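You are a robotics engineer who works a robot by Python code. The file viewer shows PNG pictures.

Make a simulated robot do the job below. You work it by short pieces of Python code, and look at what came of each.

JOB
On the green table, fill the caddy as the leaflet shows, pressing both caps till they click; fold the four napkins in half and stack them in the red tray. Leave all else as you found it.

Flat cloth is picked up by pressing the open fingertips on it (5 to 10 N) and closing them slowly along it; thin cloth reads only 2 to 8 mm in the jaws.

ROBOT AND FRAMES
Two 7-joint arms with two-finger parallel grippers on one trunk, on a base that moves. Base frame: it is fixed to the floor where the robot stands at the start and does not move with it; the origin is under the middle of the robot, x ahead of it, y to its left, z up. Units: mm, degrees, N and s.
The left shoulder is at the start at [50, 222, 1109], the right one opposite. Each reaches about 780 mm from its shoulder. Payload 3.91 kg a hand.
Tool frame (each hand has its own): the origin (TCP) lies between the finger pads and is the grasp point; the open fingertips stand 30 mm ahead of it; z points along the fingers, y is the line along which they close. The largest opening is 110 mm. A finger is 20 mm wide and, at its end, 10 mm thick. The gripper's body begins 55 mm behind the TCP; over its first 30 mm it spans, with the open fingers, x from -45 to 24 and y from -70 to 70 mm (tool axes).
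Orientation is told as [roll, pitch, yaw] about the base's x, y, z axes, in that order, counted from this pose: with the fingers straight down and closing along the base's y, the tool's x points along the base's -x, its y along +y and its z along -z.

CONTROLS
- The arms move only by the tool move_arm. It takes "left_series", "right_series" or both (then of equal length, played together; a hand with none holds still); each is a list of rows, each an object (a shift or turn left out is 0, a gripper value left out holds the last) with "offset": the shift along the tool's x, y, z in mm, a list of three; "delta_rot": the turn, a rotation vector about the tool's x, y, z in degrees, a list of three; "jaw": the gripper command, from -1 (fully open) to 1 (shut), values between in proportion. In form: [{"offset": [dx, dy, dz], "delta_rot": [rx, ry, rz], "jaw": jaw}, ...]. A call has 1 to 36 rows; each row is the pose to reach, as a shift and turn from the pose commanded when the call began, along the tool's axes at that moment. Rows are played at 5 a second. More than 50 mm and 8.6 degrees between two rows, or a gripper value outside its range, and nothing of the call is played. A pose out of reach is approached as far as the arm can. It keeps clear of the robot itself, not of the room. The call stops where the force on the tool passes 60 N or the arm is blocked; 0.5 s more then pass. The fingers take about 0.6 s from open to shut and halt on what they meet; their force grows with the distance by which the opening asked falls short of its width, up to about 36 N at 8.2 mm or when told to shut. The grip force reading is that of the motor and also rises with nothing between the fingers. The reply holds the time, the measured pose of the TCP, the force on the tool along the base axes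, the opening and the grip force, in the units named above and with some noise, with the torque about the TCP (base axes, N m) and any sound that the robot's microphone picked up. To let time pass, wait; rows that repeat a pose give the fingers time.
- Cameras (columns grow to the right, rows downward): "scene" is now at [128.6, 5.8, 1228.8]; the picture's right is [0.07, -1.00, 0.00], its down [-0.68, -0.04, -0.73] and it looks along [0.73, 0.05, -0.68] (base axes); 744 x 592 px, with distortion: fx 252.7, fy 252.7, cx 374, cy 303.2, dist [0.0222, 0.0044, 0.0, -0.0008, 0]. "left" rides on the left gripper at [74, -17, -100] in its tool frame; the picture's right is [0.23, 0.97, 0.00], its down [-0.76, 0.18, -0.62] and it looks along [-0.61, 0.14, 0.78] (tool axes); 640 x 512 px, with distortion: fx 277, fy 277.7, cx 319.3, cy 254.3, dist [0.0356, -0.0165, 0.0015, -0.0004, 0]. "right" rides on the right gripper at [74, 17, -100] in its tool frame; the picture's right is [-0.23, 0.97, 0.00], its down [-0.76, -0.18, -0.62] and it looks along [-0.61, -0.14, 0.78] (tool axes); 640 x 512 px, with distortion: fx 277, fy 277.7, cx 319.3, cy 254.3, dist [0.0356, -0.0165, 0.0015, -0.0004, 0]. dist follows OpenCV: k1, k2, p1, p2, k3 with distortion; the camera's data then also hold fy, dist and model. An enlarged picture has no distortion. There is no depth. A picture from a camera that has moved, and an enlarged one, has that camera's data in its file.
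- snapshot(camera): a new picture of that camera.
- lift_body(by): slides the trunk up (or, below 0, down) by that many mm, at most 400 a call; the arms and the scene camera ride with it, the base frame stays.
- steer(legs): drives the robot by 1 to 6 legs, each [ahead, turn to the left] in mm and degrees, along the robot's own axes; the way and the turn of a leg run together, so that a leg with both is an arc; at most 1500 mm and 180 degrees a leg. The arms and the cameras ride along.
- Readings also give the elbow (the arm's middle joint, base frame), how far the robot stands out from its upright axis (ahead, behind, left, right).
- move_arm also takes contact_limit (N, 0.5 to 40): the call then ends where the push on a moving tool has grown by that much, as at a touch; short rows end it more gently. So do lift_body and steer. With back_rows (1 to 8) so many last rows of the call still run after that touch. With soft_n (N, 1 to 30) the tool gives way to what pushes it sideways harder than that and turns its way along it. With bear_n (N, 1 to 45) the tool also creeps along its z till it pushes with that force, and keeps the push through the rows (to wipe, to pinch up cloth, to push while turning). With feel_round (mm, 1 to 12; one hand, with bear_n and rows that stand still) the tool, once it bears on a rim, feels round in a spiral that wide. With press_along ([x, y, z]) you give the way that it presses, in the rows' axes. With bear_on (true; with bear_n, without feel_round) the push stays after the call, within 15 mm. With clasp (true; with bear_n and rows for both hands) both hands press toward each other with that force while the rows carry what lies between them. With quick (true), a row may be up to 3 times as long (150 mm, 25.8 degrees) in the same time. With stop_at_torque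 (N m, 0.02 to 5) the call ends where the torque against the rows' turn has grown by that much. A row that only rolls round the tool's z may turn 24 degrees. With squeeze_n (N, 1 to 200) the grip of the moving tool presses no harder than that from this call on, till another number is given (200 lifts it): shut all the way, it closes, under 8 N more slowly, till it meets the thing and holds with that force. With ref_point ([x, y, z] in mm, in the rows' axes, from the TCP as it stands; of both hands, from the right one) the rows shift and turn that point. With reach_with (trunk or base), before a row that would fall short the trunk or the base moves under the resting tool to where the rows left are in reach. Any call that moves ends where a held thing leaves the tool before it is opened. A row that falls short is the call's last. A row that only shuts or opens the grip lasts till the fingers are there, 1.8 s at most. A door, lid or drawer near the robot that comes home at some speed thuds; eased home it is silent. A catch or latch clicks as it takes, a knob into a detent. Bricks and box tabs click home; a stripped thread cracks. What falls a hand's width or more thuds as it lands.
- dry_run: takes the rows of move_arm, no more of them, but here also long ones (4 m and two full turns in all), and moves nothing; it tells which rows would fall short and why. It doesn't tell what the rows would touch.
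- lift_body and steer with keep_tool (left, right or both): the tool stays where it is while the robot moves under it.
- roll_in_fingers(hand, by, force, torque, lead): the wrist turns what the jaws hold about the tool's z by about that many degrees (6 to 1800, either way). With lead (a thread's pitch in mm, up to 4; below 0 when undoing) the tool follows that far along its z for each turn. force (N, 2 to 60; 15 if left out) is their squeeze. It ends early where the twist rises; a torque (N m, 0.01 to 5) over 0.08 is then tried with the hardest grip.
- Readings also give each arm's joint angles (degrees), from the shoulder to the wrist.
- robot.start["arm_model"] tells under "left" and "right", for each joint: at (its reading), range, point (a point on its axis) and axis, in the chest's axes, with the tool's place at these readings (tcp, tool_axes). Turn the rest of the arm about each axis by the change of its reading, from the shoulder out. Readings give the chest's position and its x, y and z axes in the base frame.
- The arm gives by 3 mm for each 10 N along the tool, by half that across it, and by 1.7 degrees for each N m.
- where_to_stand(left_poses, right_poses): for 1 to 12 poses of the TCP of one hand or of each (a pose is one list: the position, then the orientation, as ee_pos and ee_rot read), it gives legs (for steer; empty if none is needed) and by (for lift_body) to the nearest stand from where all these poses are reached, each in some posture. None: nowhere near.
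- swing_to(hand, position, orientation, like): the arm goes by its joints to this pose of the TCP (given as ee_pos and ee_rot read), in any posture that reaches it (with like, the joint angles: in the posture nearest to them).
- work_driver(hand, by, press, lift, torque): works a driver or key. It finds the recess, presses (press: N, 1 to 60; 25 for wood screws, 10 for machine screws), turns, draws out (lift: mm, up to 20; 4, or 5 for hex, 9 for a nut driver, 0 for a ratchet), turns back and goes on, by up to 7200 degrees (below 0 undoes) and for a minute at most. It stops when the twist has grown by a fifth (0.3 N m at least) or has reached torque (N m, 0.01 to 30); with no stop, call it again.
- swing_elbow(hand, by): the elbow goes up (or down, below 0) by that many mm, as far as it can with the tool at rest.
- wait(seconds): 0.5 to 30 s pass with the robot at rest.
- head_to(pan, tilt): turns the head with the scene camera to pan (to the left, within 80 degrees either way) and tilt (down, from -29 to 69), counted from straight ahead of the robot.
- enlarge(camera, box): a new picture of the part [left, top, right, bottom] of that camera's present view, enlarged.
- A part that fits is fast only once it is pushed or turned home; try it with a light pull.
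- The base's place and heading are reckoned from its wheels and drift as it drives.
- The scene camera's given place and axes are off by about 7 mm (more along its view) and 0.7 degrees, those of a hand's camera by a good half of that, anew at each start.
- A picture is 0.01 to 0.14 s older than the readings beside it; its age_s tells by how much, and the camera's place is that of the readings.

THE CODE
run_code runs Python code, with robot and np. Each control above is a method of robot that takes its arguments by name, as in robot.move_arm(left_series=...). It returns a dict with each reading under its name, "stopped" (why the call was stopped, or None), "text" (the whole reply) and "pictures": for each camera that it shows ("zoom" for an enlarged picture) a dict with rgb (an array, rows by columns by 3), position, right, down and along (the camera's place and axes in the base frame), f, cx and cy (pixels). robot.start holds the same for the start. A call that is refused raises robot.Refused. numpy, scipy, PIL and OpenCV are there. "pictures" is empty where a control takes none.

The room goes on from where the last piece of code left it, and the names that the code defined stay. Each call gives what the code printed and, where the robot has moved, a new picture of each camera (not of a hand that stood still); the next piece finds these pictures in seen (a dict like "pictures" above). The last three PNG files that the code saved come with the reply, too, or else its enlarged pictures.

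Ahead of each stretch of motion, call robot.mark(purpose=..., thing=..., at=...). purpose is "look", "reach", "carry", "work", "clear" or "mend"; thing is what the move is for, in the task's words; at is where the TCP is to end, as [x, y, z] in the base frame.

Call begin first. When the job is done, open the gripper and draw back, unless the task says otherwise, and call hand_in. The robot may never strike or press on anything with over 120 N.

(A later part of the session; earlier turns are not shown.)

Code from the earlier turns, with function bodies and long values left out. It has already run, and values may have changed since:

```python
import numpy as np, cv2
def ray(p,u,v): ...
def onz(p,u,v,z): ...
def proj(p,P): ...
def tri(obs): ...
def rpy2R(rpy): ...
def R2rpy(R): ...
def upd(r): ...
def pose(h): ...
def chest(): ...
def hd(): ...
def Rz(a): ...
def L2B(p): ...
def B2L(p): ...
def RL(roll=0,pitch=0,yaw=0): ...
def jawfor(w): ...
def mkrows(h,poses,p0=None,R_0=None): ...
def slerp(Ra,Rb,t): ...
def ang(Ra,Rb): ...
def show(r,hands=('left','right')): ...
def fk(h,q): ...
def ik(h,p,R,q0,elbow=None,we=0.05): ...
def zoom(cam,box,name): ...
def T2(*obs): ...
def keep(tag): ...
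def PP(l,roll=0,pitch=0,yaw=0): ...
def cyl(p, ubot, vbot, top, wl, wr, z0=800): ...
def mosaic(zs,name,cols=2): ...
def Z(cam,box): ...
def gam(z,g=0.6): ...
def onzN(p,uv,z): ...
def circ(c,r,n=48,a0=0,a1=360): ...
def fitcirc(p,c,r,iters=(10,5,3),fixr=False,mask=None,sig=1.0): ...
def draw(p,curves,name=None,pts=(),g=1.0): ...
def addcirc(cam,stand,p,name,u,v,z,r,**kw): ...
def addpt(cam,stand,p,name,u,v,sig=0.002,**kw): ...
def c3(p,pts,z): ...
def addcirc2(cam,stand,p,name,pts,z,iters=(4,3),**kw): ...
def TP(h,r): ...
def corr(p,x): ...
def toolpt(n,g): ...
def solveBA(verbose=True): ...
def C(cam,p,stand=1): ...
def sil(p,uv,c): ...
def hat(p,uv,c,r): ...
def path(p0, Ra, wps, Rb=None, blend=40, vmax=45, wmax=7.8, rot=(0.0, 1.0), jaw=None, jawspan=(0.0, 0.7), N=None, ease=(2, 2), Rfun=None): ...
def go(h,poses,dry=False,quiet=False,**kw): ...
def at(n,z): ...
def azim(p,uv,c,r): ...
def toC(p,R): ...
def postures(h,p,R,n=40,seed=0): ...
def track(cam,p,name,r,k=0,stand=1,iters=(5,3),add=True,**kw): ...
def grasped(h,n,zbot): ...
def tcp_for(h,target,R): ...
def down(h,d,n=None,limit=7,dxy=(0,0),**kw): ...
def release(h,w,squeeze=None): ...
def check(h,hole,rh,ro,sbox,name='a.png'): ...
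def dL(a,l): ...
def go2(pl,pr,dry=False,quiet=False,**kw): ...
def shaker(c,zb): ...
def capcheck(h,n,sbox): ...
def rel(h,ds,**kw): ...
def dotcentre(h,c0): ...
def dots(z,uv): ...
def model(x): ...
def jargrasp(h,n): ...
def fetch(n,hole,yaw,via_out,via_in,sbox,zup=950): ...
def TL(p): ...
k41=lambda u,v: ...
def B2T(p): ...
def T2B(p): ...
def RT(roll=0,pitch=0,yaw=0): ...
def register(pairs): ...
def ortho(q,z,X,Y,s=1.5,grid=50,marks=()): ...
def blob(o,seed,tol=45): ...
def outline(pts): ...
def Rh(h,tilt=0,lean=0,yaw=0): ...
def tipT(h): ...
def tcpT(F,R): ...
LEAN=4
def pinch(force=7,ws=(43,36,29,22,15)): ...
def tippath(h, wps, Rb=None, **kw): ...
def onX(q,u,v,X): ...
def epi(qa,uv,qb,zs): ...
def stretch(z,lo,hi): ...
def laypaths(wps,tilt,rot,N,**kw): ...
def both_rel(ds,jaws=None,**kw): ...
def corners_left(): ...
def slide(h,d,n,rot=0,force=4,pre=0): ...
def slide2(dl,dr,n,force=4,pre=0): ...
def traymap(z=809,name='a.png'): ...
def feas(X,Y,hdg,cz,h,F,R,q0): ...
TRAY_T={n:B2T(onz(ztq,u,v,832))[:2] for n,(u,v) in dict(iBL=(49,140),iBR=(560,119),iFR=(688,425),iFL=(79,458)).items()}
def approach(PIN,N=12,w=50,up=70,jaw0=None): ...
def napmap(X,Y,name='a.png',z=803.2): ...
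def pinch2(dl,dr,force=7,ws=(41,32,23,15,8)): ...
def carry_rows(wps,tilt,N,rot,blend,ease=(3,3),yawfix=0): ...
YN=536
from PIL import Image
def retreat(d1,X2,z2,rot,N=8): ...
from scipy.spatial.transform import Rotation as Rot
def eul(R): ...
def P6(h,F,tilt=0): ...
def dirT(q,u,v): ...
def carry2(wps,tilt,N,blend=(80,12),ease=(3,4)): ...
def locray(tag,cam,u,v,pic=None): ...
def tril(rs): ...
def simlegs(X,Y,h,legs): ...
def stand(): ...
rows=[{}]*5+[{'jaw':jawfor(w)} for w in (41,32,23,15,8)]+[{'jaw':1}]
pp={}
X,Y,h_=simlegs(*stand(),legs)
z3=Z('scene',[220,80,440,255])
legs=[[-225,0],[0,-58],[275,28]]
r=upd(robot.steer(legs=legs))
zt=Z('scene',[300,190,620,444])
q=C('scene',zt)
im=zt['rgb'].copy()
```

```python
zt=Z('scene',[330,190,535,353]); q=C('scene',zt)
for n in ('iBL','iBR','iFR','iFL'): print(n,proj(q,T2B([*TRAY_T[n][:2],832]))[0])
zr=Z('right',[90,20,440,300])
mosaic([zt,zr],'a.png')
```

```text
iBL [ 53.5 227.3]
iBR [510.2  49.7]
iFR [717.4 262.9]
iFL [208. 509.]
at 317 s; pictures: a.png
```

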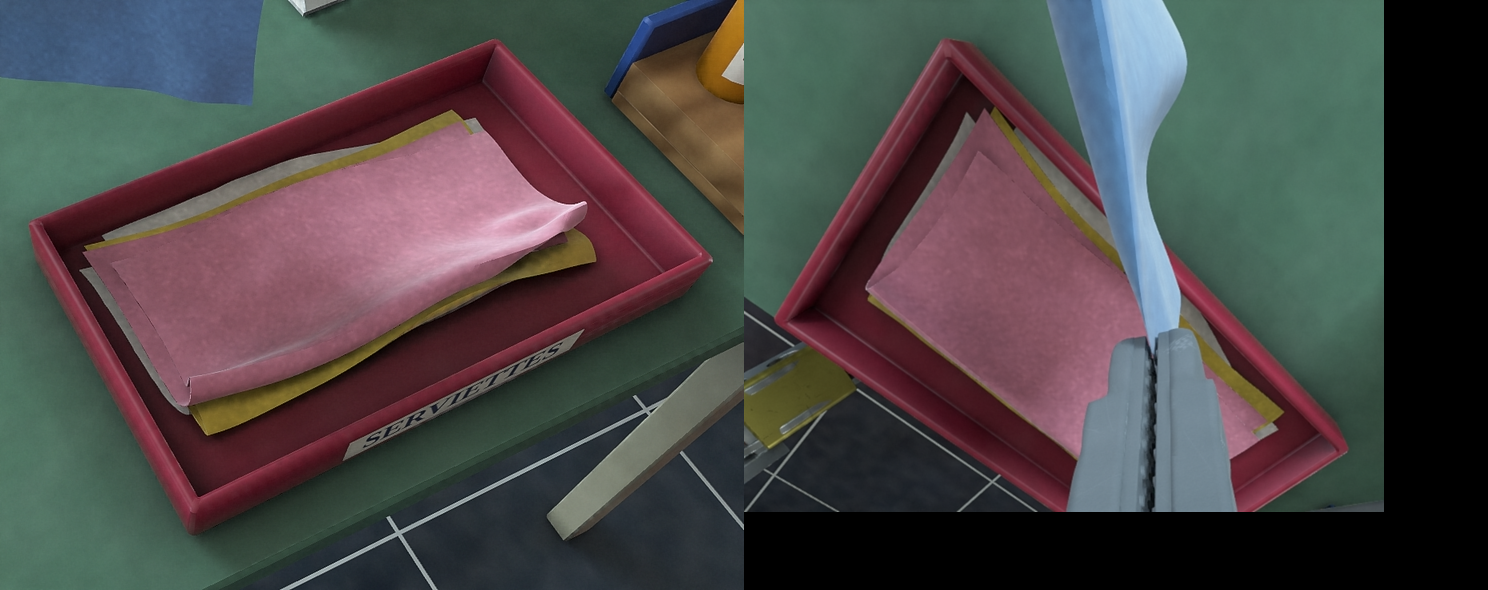

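```python
q=C('scene',zt); qr=C('right',zr)
register([(onz(q,u,v,832),TRAY_T[n]) for n,(u,v) in (('iBL',(43,226)),('iBR',(497,47)),('iFR',(701,258)),('iFL',(199,503)))])
for n,u1,u2 in (('tray iBL',(43,226),(203,55)),('tray iFL',(199,503),(45,317)),('pink low corner',(83,251),(238,110)),('pink top corner',(112,262),(233,151)),('crease left',(189,377),(123,289)),('yellow far right',(453,110),(540,412))):
    P,e=tri([(q,*u1),(qr,*u2)]); print(n,B2T(P),e)
c,d=dirT(q,585,203); print('crease right',[np.round(c+d*(z-c[2])/d[2]) for z in (825,835,845)])
tl,tr=tipT('left'),tipT('right'); print(tl,tr)
zb=Z('scene',[230,100,440,267]); qb=C('scene',zb)
u=(tl-tr); u[2]=0; u/=np.linalg.norm(u); n_=np.array([u[1],-u[0],0])
mosaic([zb,Z('left',[200,0,440,230]),Z('right',[200,0,440,230])],'a.png'); print(u,n_)
```

```text
frame moved [-8.5 -4.6  0.4] res [-0.5 -0.6 -0.5  0.5  0.3  1.7  0.8 -1.7]
robot [-207.3  832.4 1160.3] -26.7
tray iBL [222.2 693.  833.6] [1.7, 1.7]
tray iFL [ 35.6 690.8 828.6] [1.6, 1.6]
pink low corner [210.6 674.  812.9] [0.7, 0.7]
pink top corner [193.6 663.7 816.5] [1.3, 1.3]
crease left [ 95.  664.8 838.6] [0.5, 0.5]
yellow far right [210.9 410.9 807.5] [0.7, 0.7]
crease right [array([102., 398., 825.]), array([ 97., 408., 835.]), array([ 93., 417., 845.])]
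[356.9 743.1 986.7] [241.4 566.  988.7]
[0.5 0.8 0. ] [ 0.8 -0.5  0. ]
at 317 s; pictures: a.png
```

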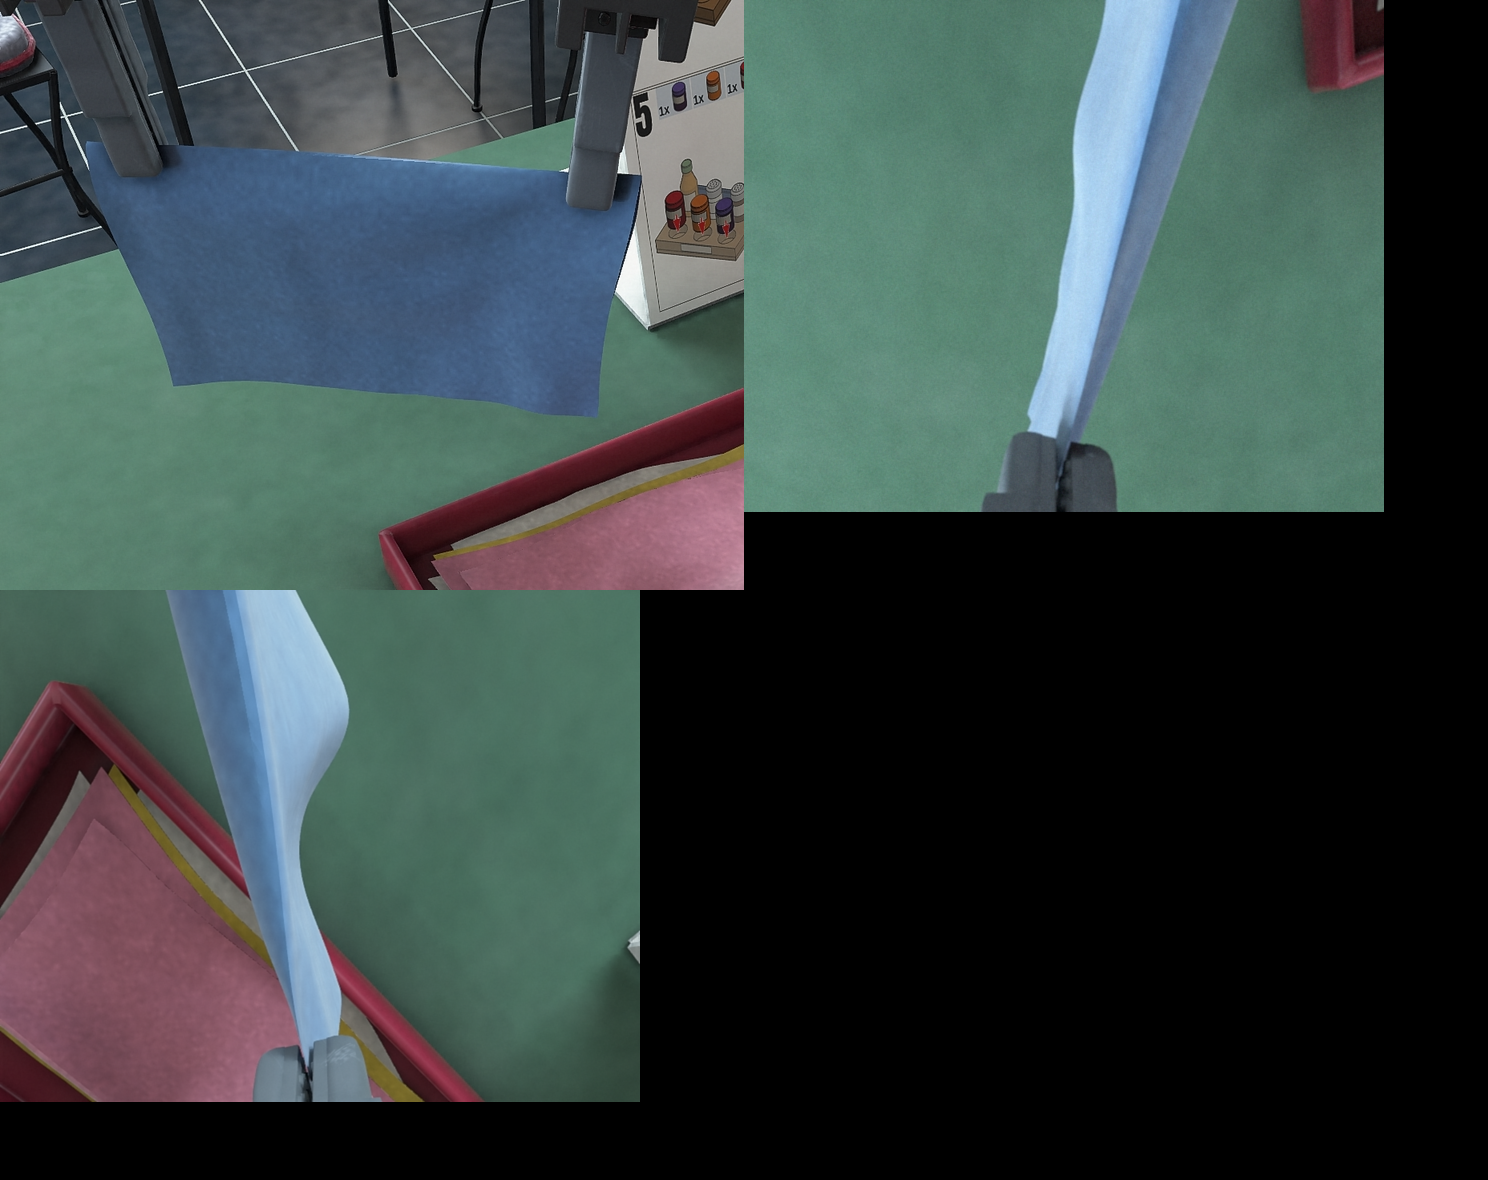

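```python
for n,uv,F,sg in (('nearL',(174,386),tl,1),('nearR',(598,416),tr,-1)):
    c,d=dirT(qb,*uv); print(n,[(z,np.round([(c+d*(z-c[2])/d[2]-F)@n_,(c+d*(z-c[2])/d[2]-F)@u],0).tolist()) for z in (855,860,865,870)])
def carry3(wps,N,blend,tail,ease=(3,3)):
    tl,tr=tipT('left'),tipT('right'); c=(tl+tr)/2; d=(tl-tr)[:2]; half=np.linalg.norm(d)/2
    a0=np.degrees(np.arctan2(-d[0],d[1])); y0={h:np.degrees(Rot.from_matrix(pose(h)[1]@Rh(h,0,LEAN).T).as_rotvec()[2]) for h in ('left','right')}
    ps=path(T2B(c),np.eye(3),[T2B(w) for w in wps],np.eye(3),N=N,blend=blend,ease=ease)
    P=np.array([c]+[B2T(p[0]) for p in ps]+[np.array(t,float) for t in tail]); sl=np.r_[0,np.cumsum(np.linalg.norm(np.diff(P,axis=0),axis=1))]
    s1=np.linalg.norm(np.array(wps[0])-c)*.95; sm=lambda x:(lambda u:u*u*(3-2*u))(np.clip(x,0,1))
    pp={'left':[],'right':[]}
    for p,s_ in zip(P[1:],sl[1:]):
        k=1-sm(s_/s1)
        for h,sg in (('left',1),('right',-1)):
            F=p+Rz(a0*k)@np.array([0,sg*half,0]); R=Rz(y0[h]*k)@Rh(h,0,LEAN); pp[h].append((tcpT(F,R),R,None))
    return pp
pp=carry3([[232,YN+4,978],[205,YN,952]],12,20,[[195,YN,945],[185,YN,938],[177,YN,931],[175,YN,925]],ease=(3,2))
print([tuple(np.round(B2T(p+R@[0,0,30])).astype(int).tolist()) for p,R,j in pp['right']])
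t=go2(pp['left'],pp['right'],dry=True)
```

```text
nearL [(855, [-5.0, 28.0]), (860, [-10.0, 25.0]), (865, [-15.0, 22.0]), (870, [-21.0, 19.0])]
nearR [(855, [0.0, -17.0]), (860, [-5.0, -16.0]), (865, [-10.0, -16.0]), (870, [-16.0, -16.0])]
[(239, 562, 987), (236, 554, 987), (234, 540, 986), (234, 520, 984), (237, 500, 983), (240, 482, 982), (242, 466, 981), (240, 450, 979), (230, 438, 975), (218, 432, 964), (209, 431, 956), (205, 430, 952), (195, 430, 945), (185, 430, 938), (177, 430, 931), (175, 430, 925)]
16 rows: every row is in reach
at 317 s; pictures: scene
```

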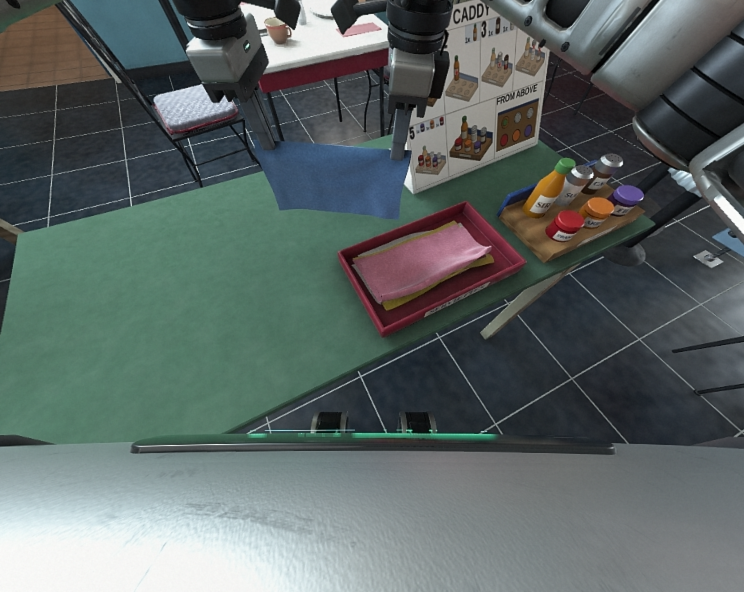

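```python
pp=carry3([[234,YN+4,978],[210,YN,953]],12,20,[[200,YN,945],[190,YN,938],[183,YN,931],[181,YN,925]],ease=(3,2))
assert 'every' in go2(pp['left'],pp['right'],dry=True)
robot.mark(purpose='carry',thing='blue napkin',at=[float(v) for v in tcpT(np.array([88,431,843.]),Rh('right',-15,LEAN))])
r=go2(pp['left'],pp['right']); print(tipT('left'),tipT('right'))
zl2=robot.snapshot(camera='left')['pictures']['left']; zr2=robot.snapshot(camera='right')['pictures']['right']
z5=Z('scene',[330,170,535,333])
mosaic([ortho(C('left',zl2),816,(120,240),(520,700),s=4.0,grid=25),ortho(C('right',zr2),816,(120,240),(370,550),s=4.0,grid=25),z5],'a.png')
```

```text
16 rows: every row is in reach
t 321.1 stopped: None
left pos [852.5 238.5 955.2] rot [  0.    4.1 -85.7] F [ 0.6 -0.6  0.3] T [0.15, 0.11, 0.06] w 1.9 gf 17.9 q [84.7, 17.7, -86.5, 94.2, -95.7, 88.3, 12.9] elb [830.0, -62.0, 1135.0]
right pos [836.2 453.7 955.1] rot [ 0.   4.  94.5] F [-1.2 -1.6  1. ] T [0.37, -0.24, -0.23] w 2.1 gf 18.7 q [78.4, 33.4, -73.9, 76.2, -97.8, 95.9, -75.7] elb [1113.0, 539.0, 1114.0]
>> left joints allow a turn about the tool's z of: [180.0, -160.0]
>> right joints allow a turn about the tool's z of: [250.0, -90.0]
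>> stops so far: 1
chest [1254.5, 80.5, 1160.4] hd 157.7
local [431.9   6.5 955.2] [ 528.7 -186.4  955.1]
[181.5 641.6 925.3] [181.3 430.  925.2]
at 322 s; pictures: scene, right, left, a.png
```

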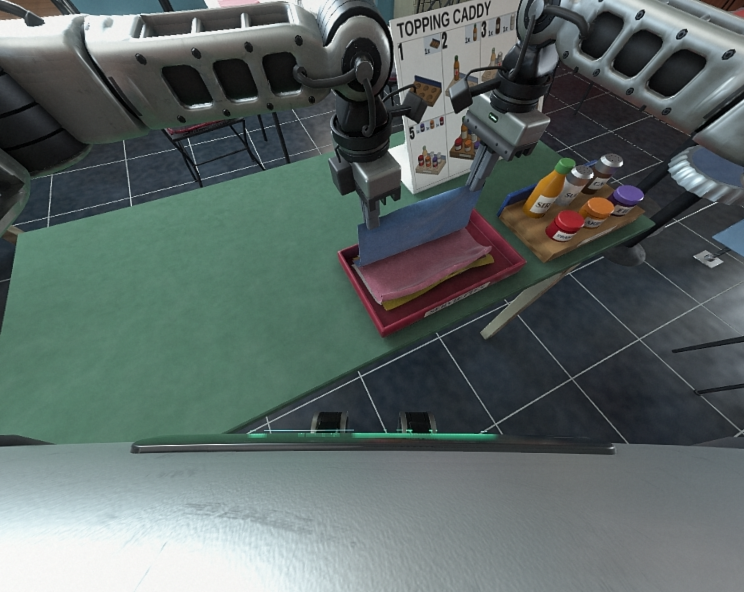

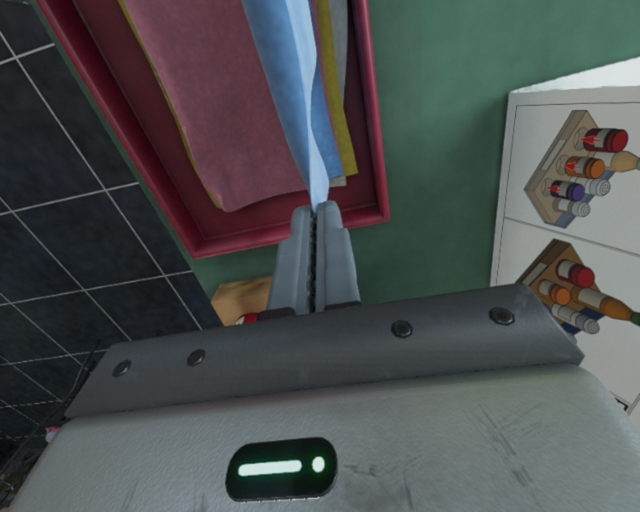

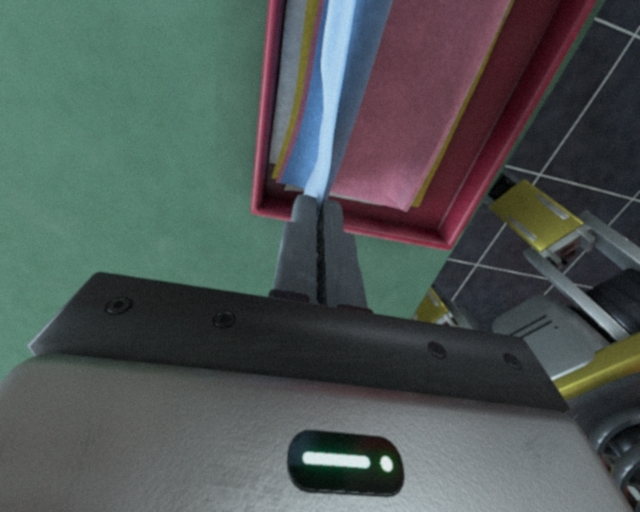

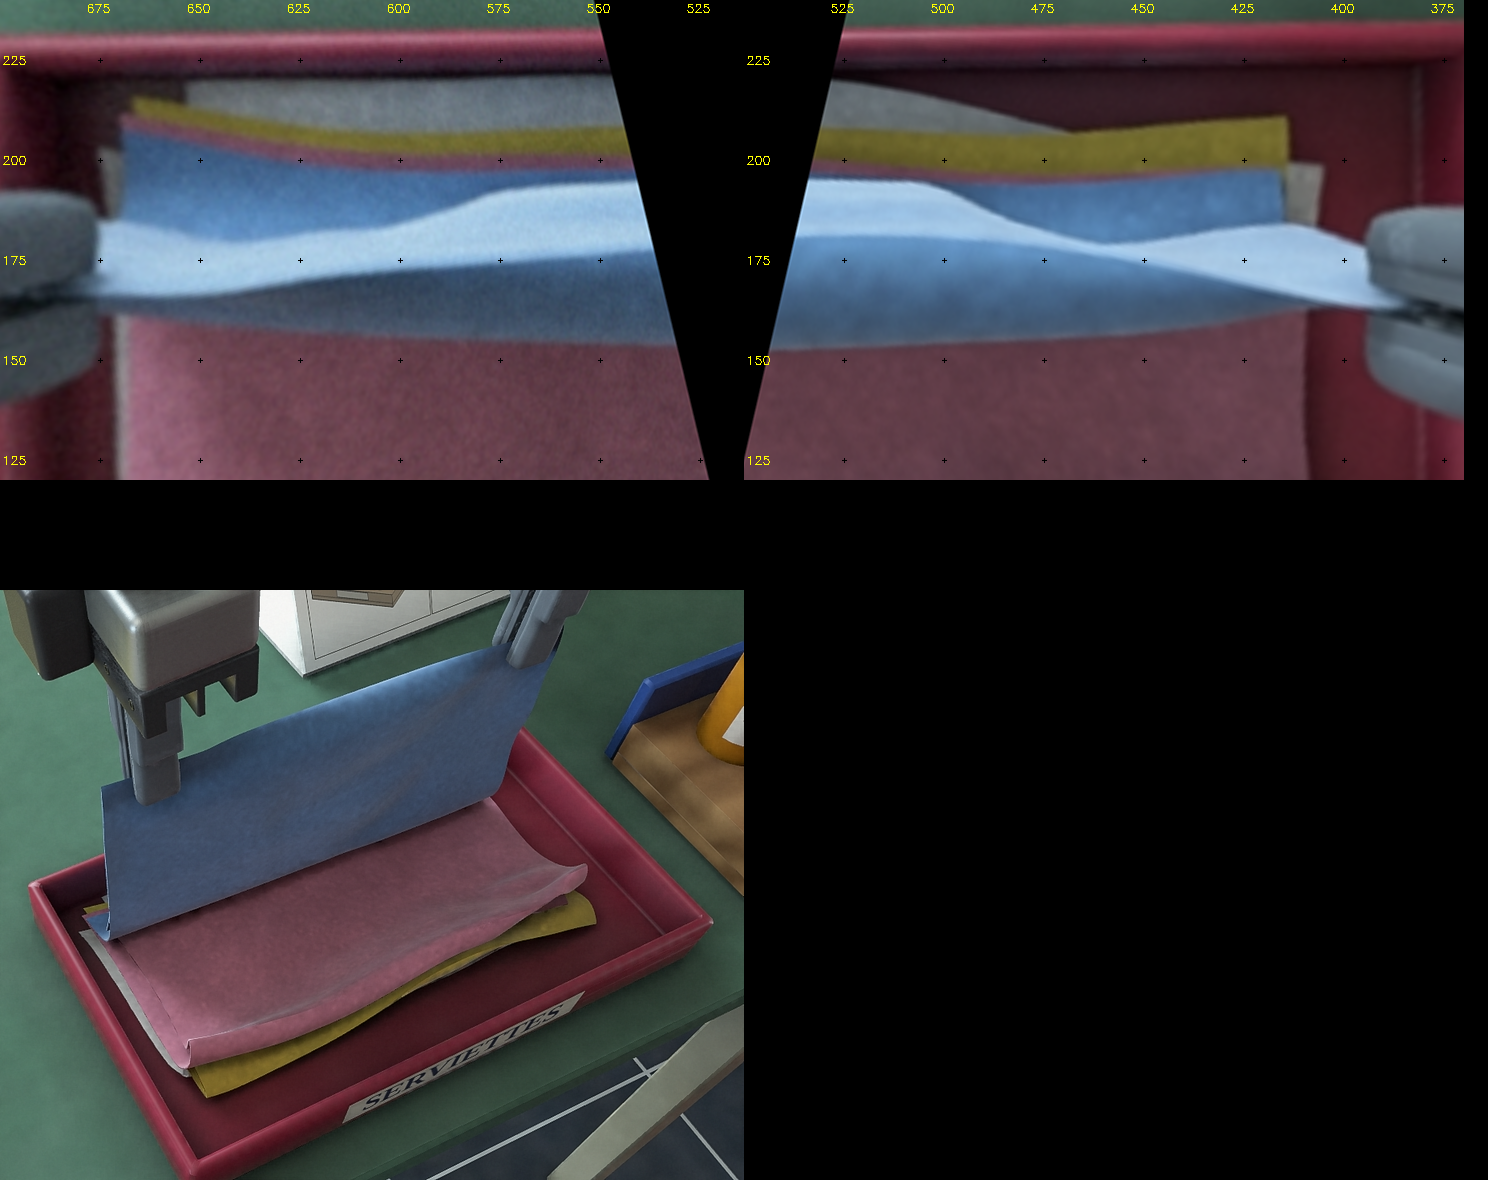

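```python
W={'left':[(193,921),(190,912),(172,900),(137,870),(90,842)],'right':[(188,921),(185,912),(168,900),(134,870),(88,841)]}
pp={}
for h in ('left','right'):
    Y=tipT(h)[1]; w=W[h]
    pts=[w[0],w[1],((w[1][0]+w[2][0])/2,(w[1][1]+w[2][1])/2),w[2],((w[2][0]+w[3][0])/2,(w[2][1]+w[3][1])/2),w[3]]
    a,b=np.array(w[3],float),np.array(w[4],float); pts+=[a+(b-a)*k for k in (.38,.7,.91,1.)]
    tl_=[0,0,0,-2,-6,-11,-16,-20,-22,-22]
    pp[h]=[(tcpT(np.array([p[0],Y,p[1]],float),Rh(h,t,LEAN)),Rh(h,t,LEAN),None) for p,t in zip(pts,tl_)]
assert 'every' in go2(pp['left'],pp['right'],dry=True)
robot.mark(purpose='work',thing='blue napkin: lay the fold',at=[float(v) for v in pp['right'][-1][0]])
r=go2(pp['left'],pp['right']); print(tipT('left'),tipT('right'))
z5=Z('scene',[330,190,535,353]); zl=Z('left',[120,0,520,320]); zr=Z('right',[120,0,520,320])
mosaic([ortho(C('left',zl),818,(20,240),(530,710),s=3.0,grid=25),ortho(C('right',zr),818,(20,240),(360,540),s=3.0,grid=25),z5],'a.png')
```

```text
10 rows: every row is in reach
t 324.0 stopped: None
left pos [955.  246.9 869.5] rot [-22.1   3.6 -86.9] F [-0.3 -0.6 -0.4] T [-0.05, 0.03, -0.13] w 1.9 gf 18.0 q [79.2, 2.0, -103.8, 107.8, -123.0, 93.2, 45.6] elb [857.0, 13.0, 1100.0]
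right pos [940.5 461.5 868.8] rot [21.9  3.8 95.7] F [-1.6  0.1  1.3] T [0.1, -0.34, -0.06] w 2.1 gf 18.4 q [56.8, 63.8, -73.4, 114.1, -113.6, 61.7, -66.5] elb [1273.0, 593.0, 1084.0]
>> left joints allow a turn about the tool's z of: [230.0, -150.0]
>> right joints allow a turn about the tool's z of: [290.0, -110.0]
>> stops so far: 1
chest [1254.4, 80.4, 1160.4] hd 157.7
local [340.2 -40.3 869.5] [ 435.1 -233.4  868.8]
[ 89.9 641.2 841.8] [ 87.9 430.2 841. ]
at 324 s; pictures: scene, right, left, a.png
```

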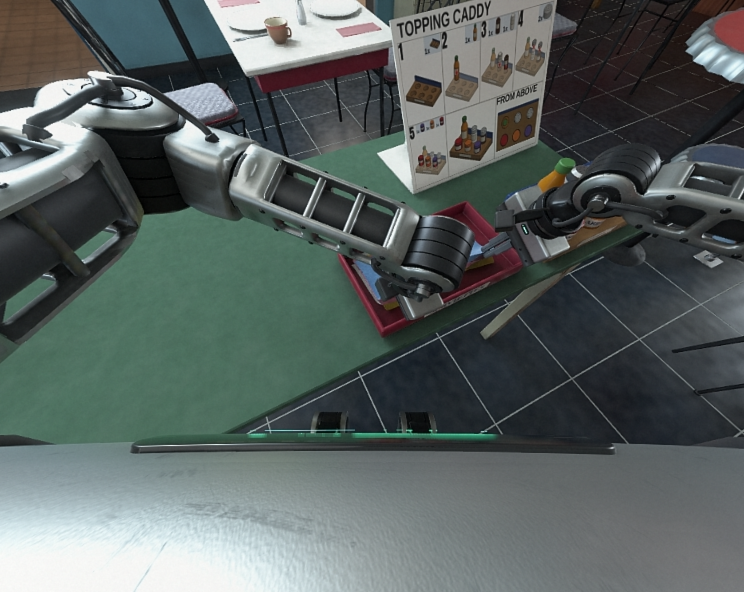

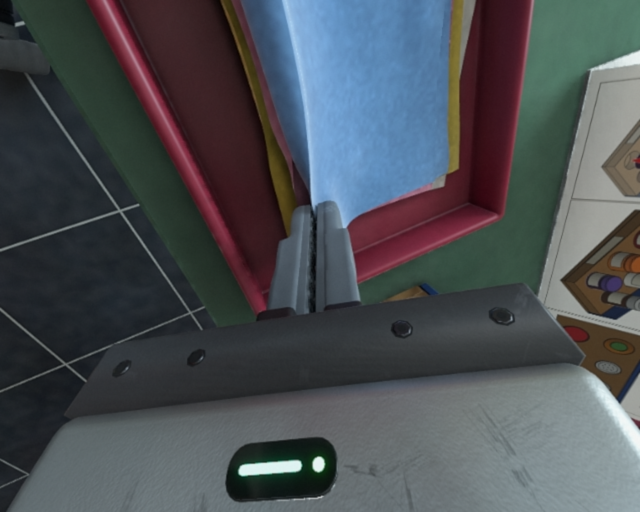

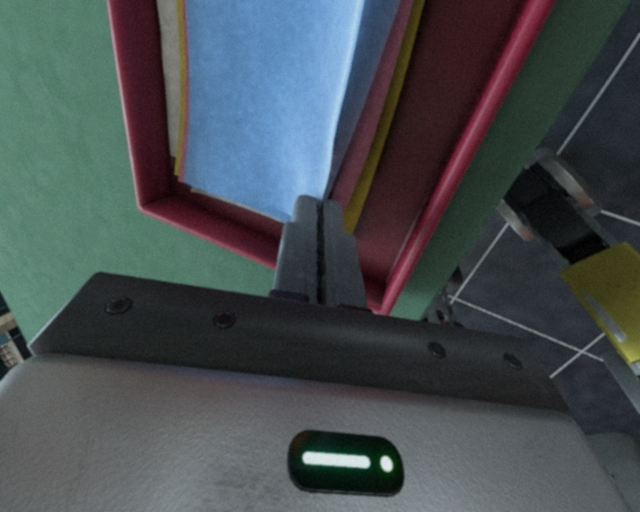

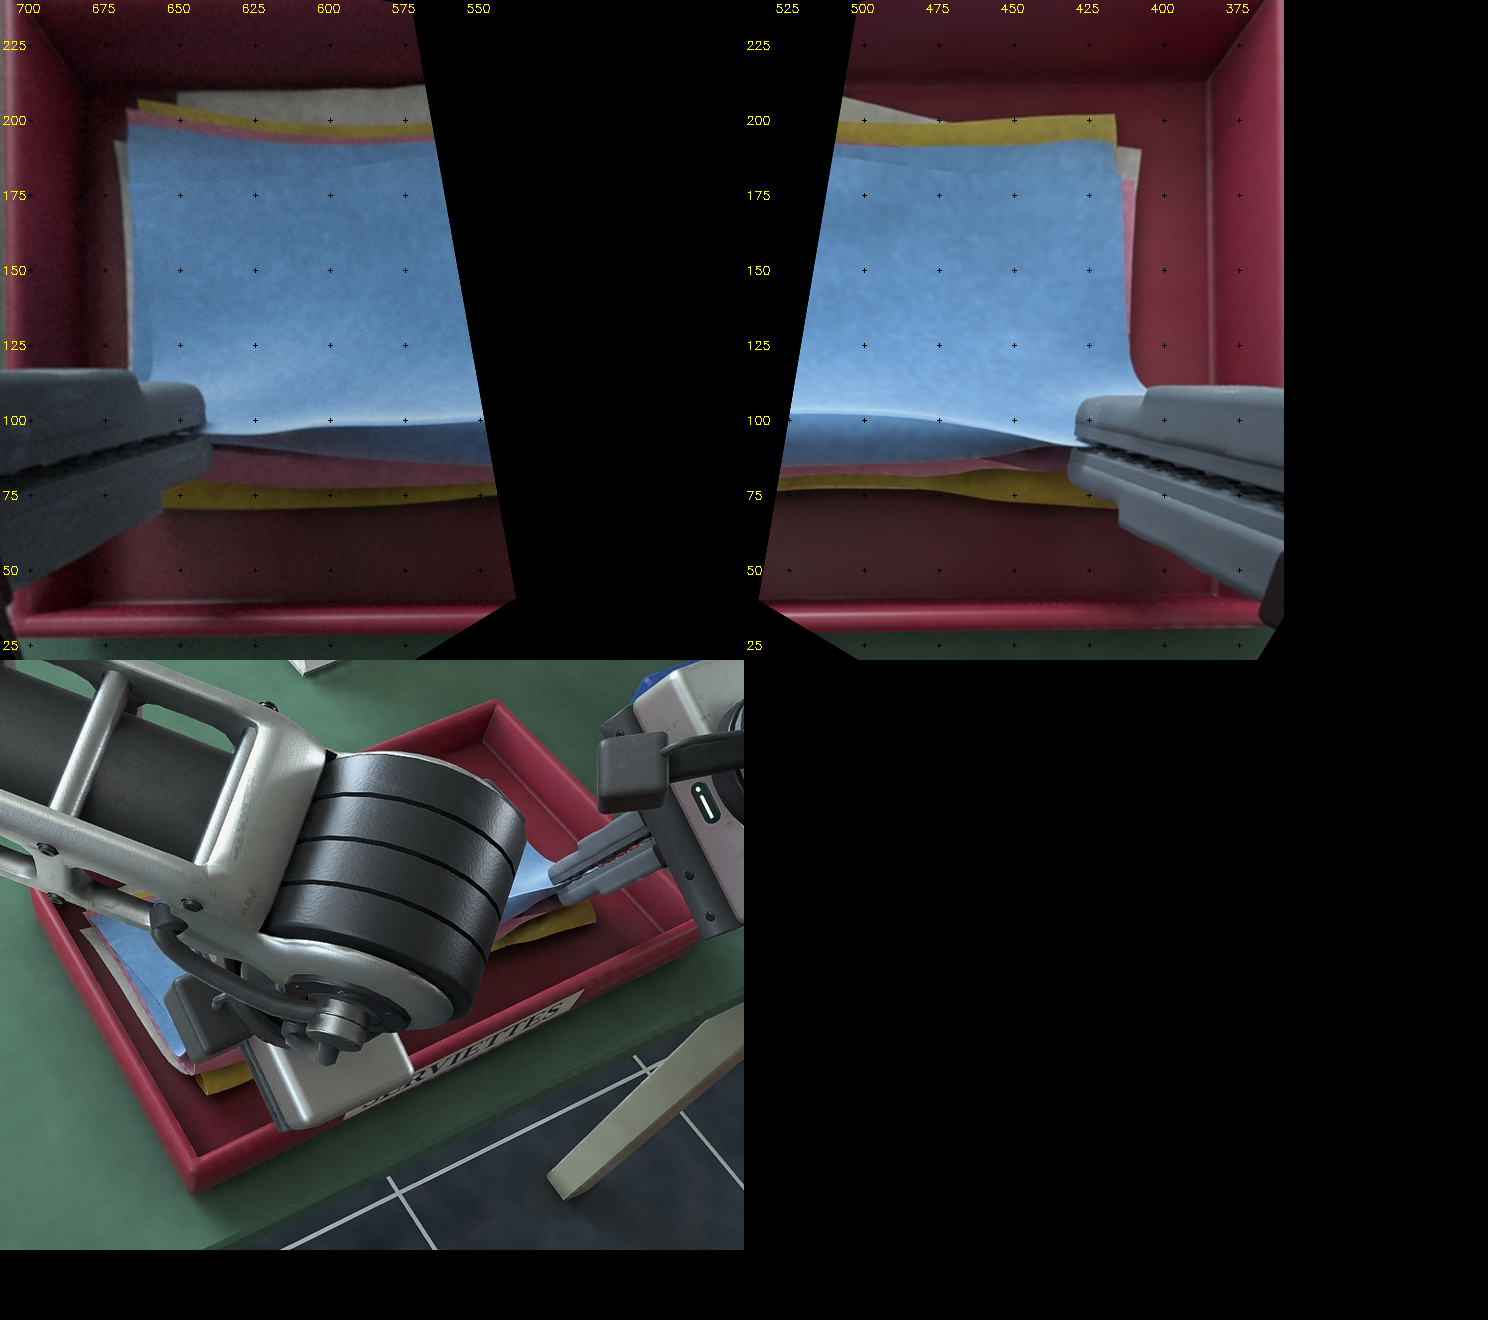

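```python
pp={}
for h in ('left','right'):
    F=tipT(h); pp[h]=[(tcpT(F+d,Rh(h,t,LEAN)),Rh(h,t,LEAN),j) for d,t,j in (([-2,0,-5],-24,None),([-4,0,-10],-26,None),([-4,0,-12],-26,None),([-4,0,-10.5],-26,jawfor(18)),([-4,0,-9],-26,jawfor(18)))]
assert 'every' in go2(pp['left'],pp['right'],dry=True)
robot.mark(purpose='carry',thing='blue napkin',at=[float(v) for v in pp['right'][2][0]])
r=go2(pp['left'],pp['right']); print(tipT('left'),tipT('right'))
h0=stand()[2]; pp={}
for h,Lp in (('left',[370,190,975]),('right',[365,-250,975])):
    F=tipT(h); E=B2T(L2B(Lp))
    pp[h]=tippath(h,[F+[-14,0,42],[F[0]-10,F[1]+(25 if h=='left' else 0),925],E],Rz(h0)@Rh(h,0,LEAN),rot=(.1,1.),N=12,blend=(25,50),ease=(3,3),jaw=(jawfor(18),-1.),jawspan=(.35,.9)); print(h,E)
t=go2(pp['left'],pp['right'],dry=True)
zl=Z('left',[200,80,440,272]); zr=Z('right',[200,80,440,272]); mosaic([zl,zr],'a.png')
```

```text
5 rows: every row is in reach
t 325.3 stopped: None
left pos [961.2 246.5 859.8] rot [-26.    3.7 -87.6] F [-0.2 -0.4 -1.7] T [-0.08, 0.11, -0.07] w 17.8 gf 0.1 q [78.5, -0.5, -106.8, 107.9, -126.6, 94.9, 48.6] elb [863.0, 24.0, 1095.0]
right pos [946.6 461.4 858.6] rot [26.3  3.4 96.3] F [-1.2  0.1  1.1] T [0.15, -0.12, -0.17] w 18.1 gf 0.1 q [53.3, 66.5, -73.8, 116.3, -118.2, 54.9, -65.4] elb [1289.0, 593.0, 1083.0]
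>> left joints allow a turn about the tool's z of: [230.0, -150.0]
>> right joints allow a turn about the tool's z of: [290.0, -110.0]
>> stops so far: 1
chest [1254.5, 80.4, 1160.4] hd 157.7
local [334.4 -42.3 859.8] [ 429.5 -235.6  858.6]
[ 85.6 641.8 832.9] [ 83.9 430.7 831.8]
left [208.7 835.6 975. ]
right [  6.6 444.7 975. ]
12 rows: every row is in reach
at 325 s; pictures: scene, right, left, a.png
```

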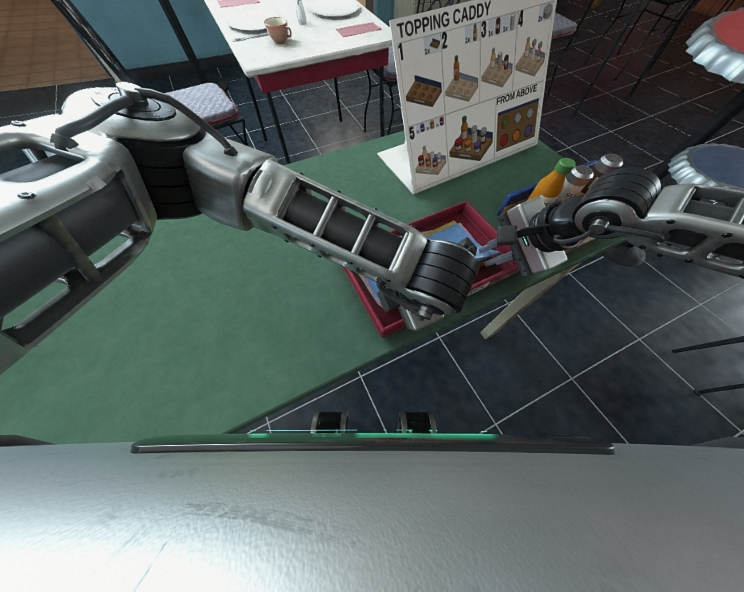

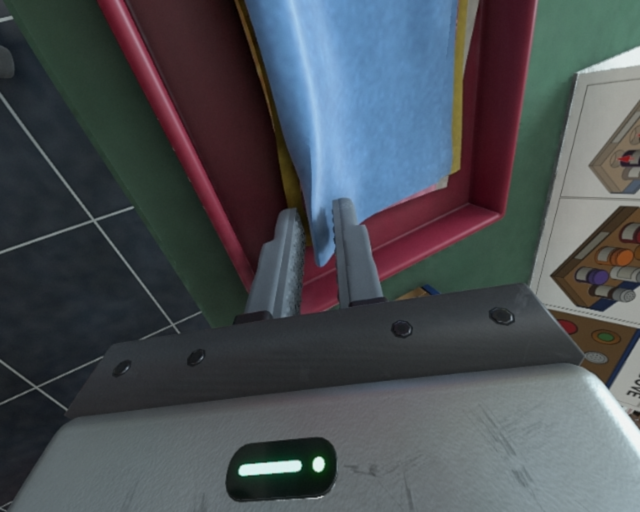

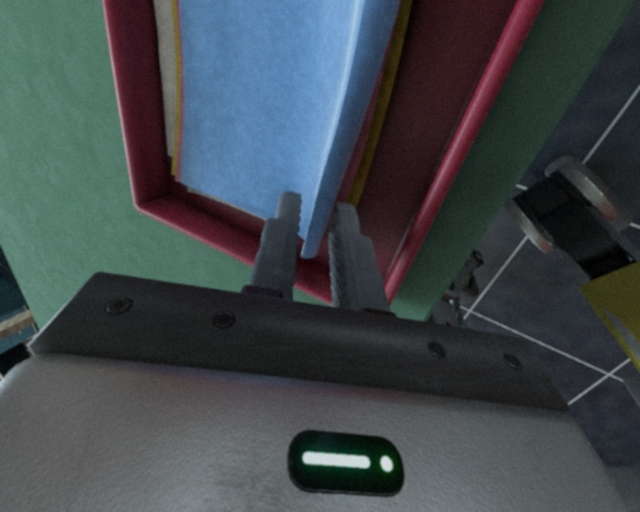

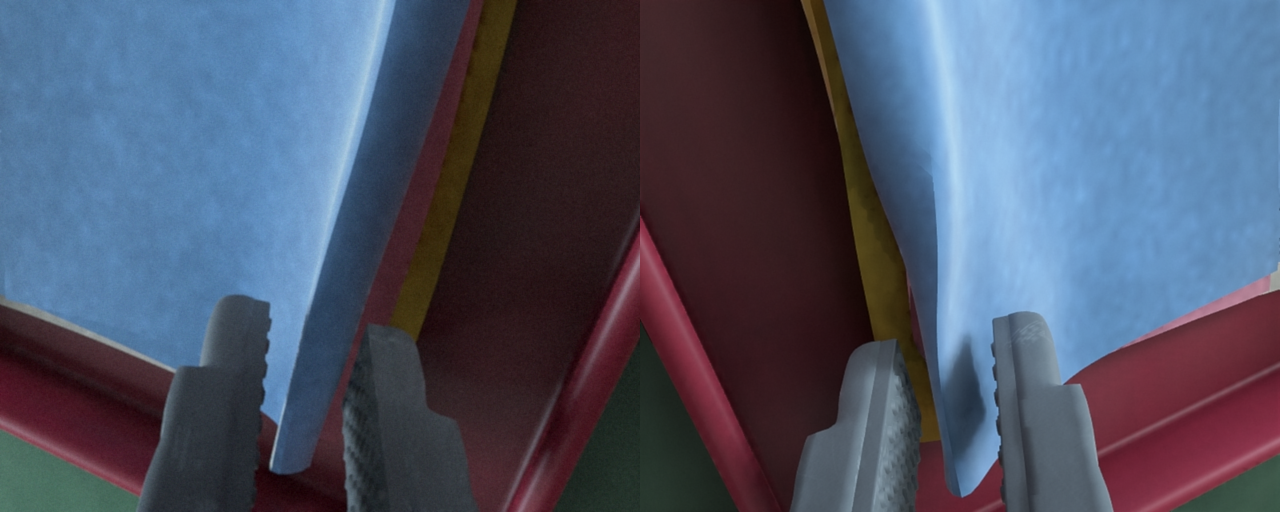

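```python
robot.mark(purpose='clear',thing='blue napkin',at=[float(v) for v in pp['right'][-1][0]])
r=go2(pp['left'],pp['right']); print(tipT('left'),tipT('right'))
z5=Z('scene',[330,190,535,353]); z6=Z('scene',[480,130,670,281])
zl2=robot.snapshot(camera='left')['pictures']['left']; zr2=robot.snapshot(camera='right')['pictures']['right']
mosaic([z5,z6],'a.png')
```

```text
t 328.2 stopped: None
left pos [ 839.6   43.7 1005.7] rot [  -0.1    4.1 -112.3] F [ 0.1 -0.4 -0.4] T [0.09, 0.0, 0.01] w 110.0 gf 0.0 q [91.4, 56.0, -84.3, 121.3, -84.1, 91.7, -24.3] elb [865.0, -255.0, 1166.0]
right pos [1012.5  452.5 1005.5] rot [ 0.   4.1 67.6] F [-0.3  0.2  0.4] T [-0.03, 0.04, -0.33] w 110.0 gf 0.1 q [73.6, 65.0, -63.5, 121.8, -87.5, 100.0, -34.3] elb [1264.0, 600.0, 1128.0]
>> left joints allow a turn about the tool's z of: [140.0, -190.0]
>> right joints allow a turn about the tool's z of: [200.0, -130.0]
>> stops so far: 1
chest [1254.5, 80.5, 1159.7] hd 157.7
local [ 369.9  191.6 1005.7] [ 365.1 -252.3 1005.5]
[208.4 835.  975.8] [  6.6 444.5 975.6]
at 328 s; pictures: scene, right, left, a.png
```

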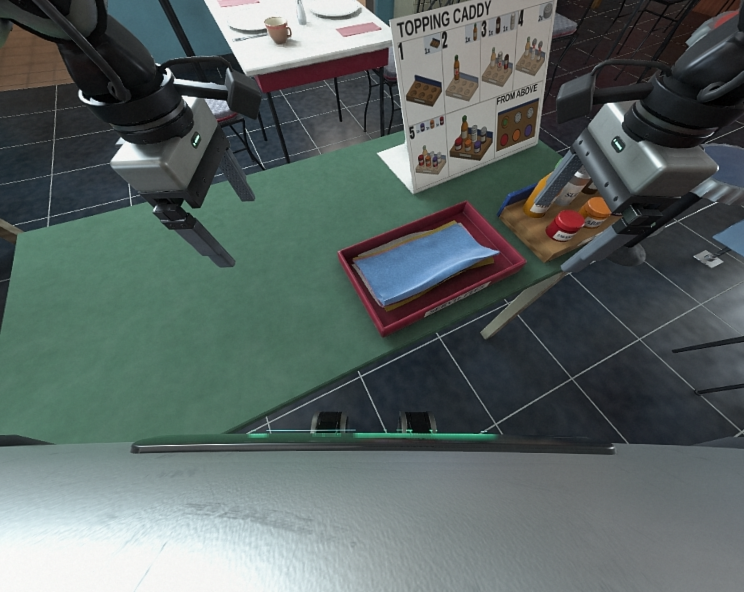

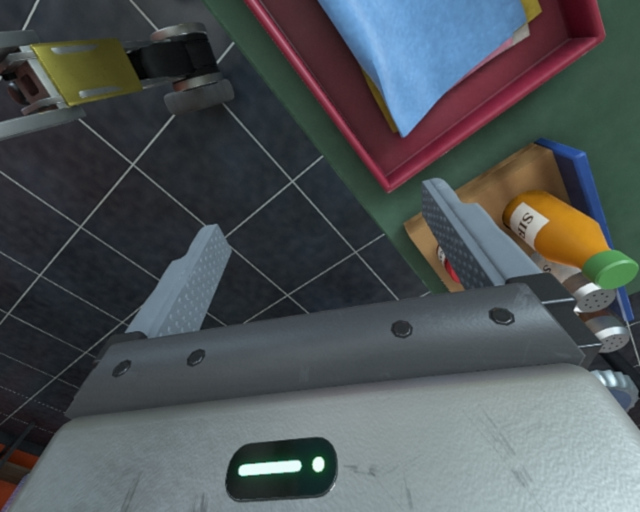

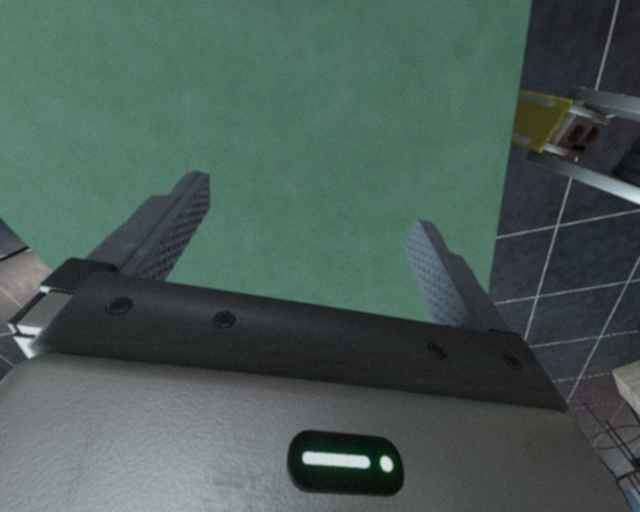

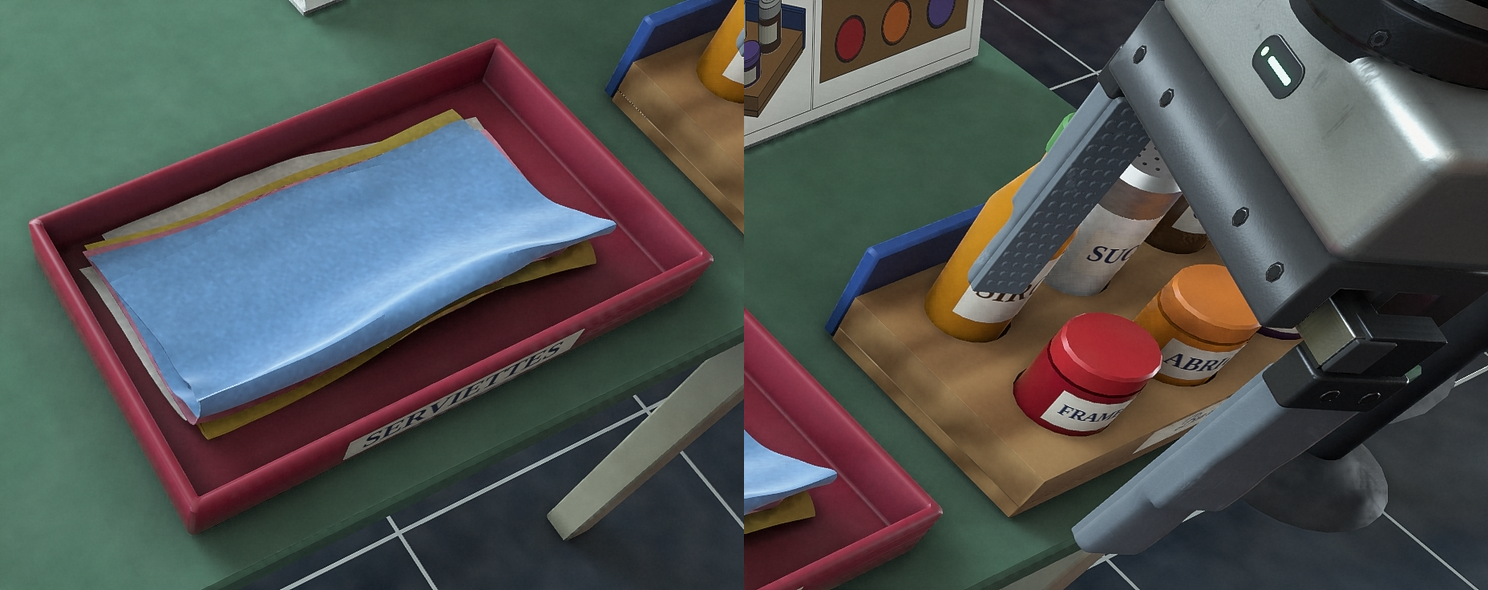

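```python
q=C('scene',z5); qr=C('right',zr2)
for n,u1,u2 in (('blue crease right',(615,225),(404,137)),('yellow far right',(453,110),(541,13))):
    P,e=tri([(q,*u1),(qr,*u2)]); print(n,B2T(P),e)
z7=Z('scene',[385,0,560,200]); z8=Z('right',[400,120,640,380]); z9=Z('scene',[330,190,535,353])
print('change of the stack',np.abs(cv2.GaussianBlur(z9['rgb'],(7,7),0).astype(int)-cv2.GaussianBlur(z5['rgb'],(7,7),0)).mean())
mosaic([z7,z8,ortho(C('scene',z9),820,(10,250),(350,720),s=2.,grid=50)],'a.png')
```

```text
blue crease right [ 74.1 408.5 840.9] [0.1, 0.1]
yellow far right [211.3 409.7 806.5] [0.0, 0.0]
change of the stack 0.4183251321304903
at 328 s; pictures: a.png
```

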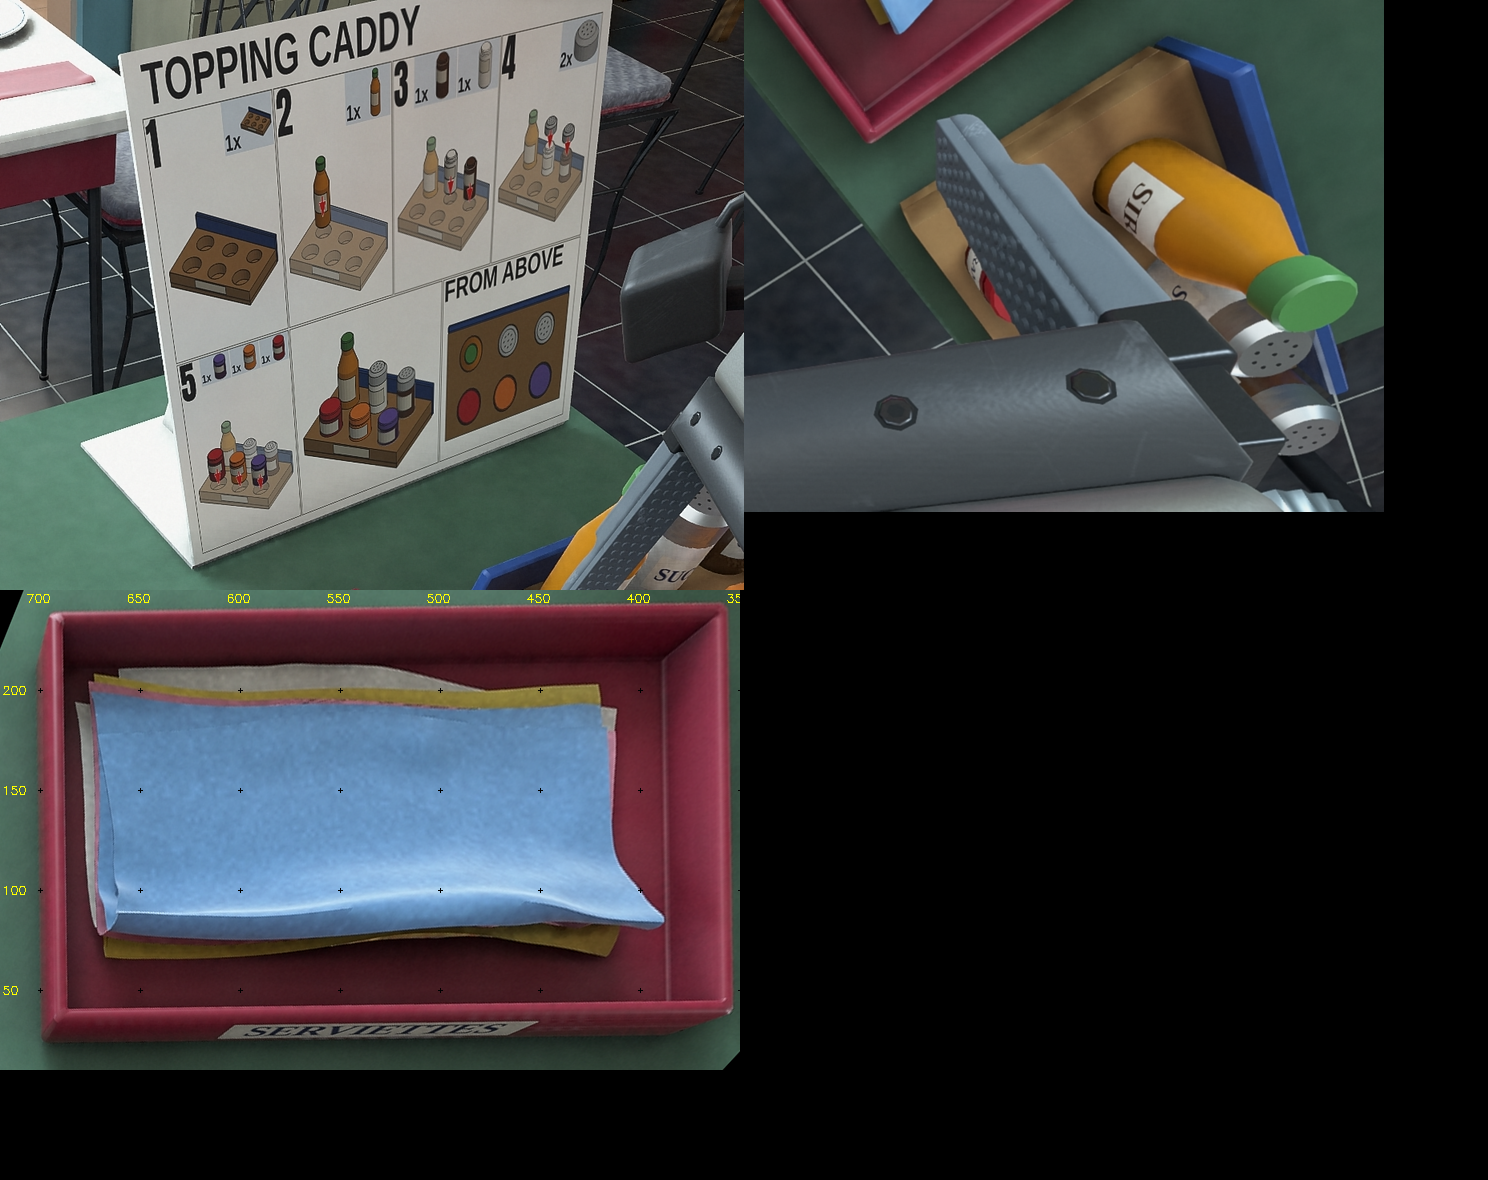

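Request:
hand_in()

```text
Handed in.
```

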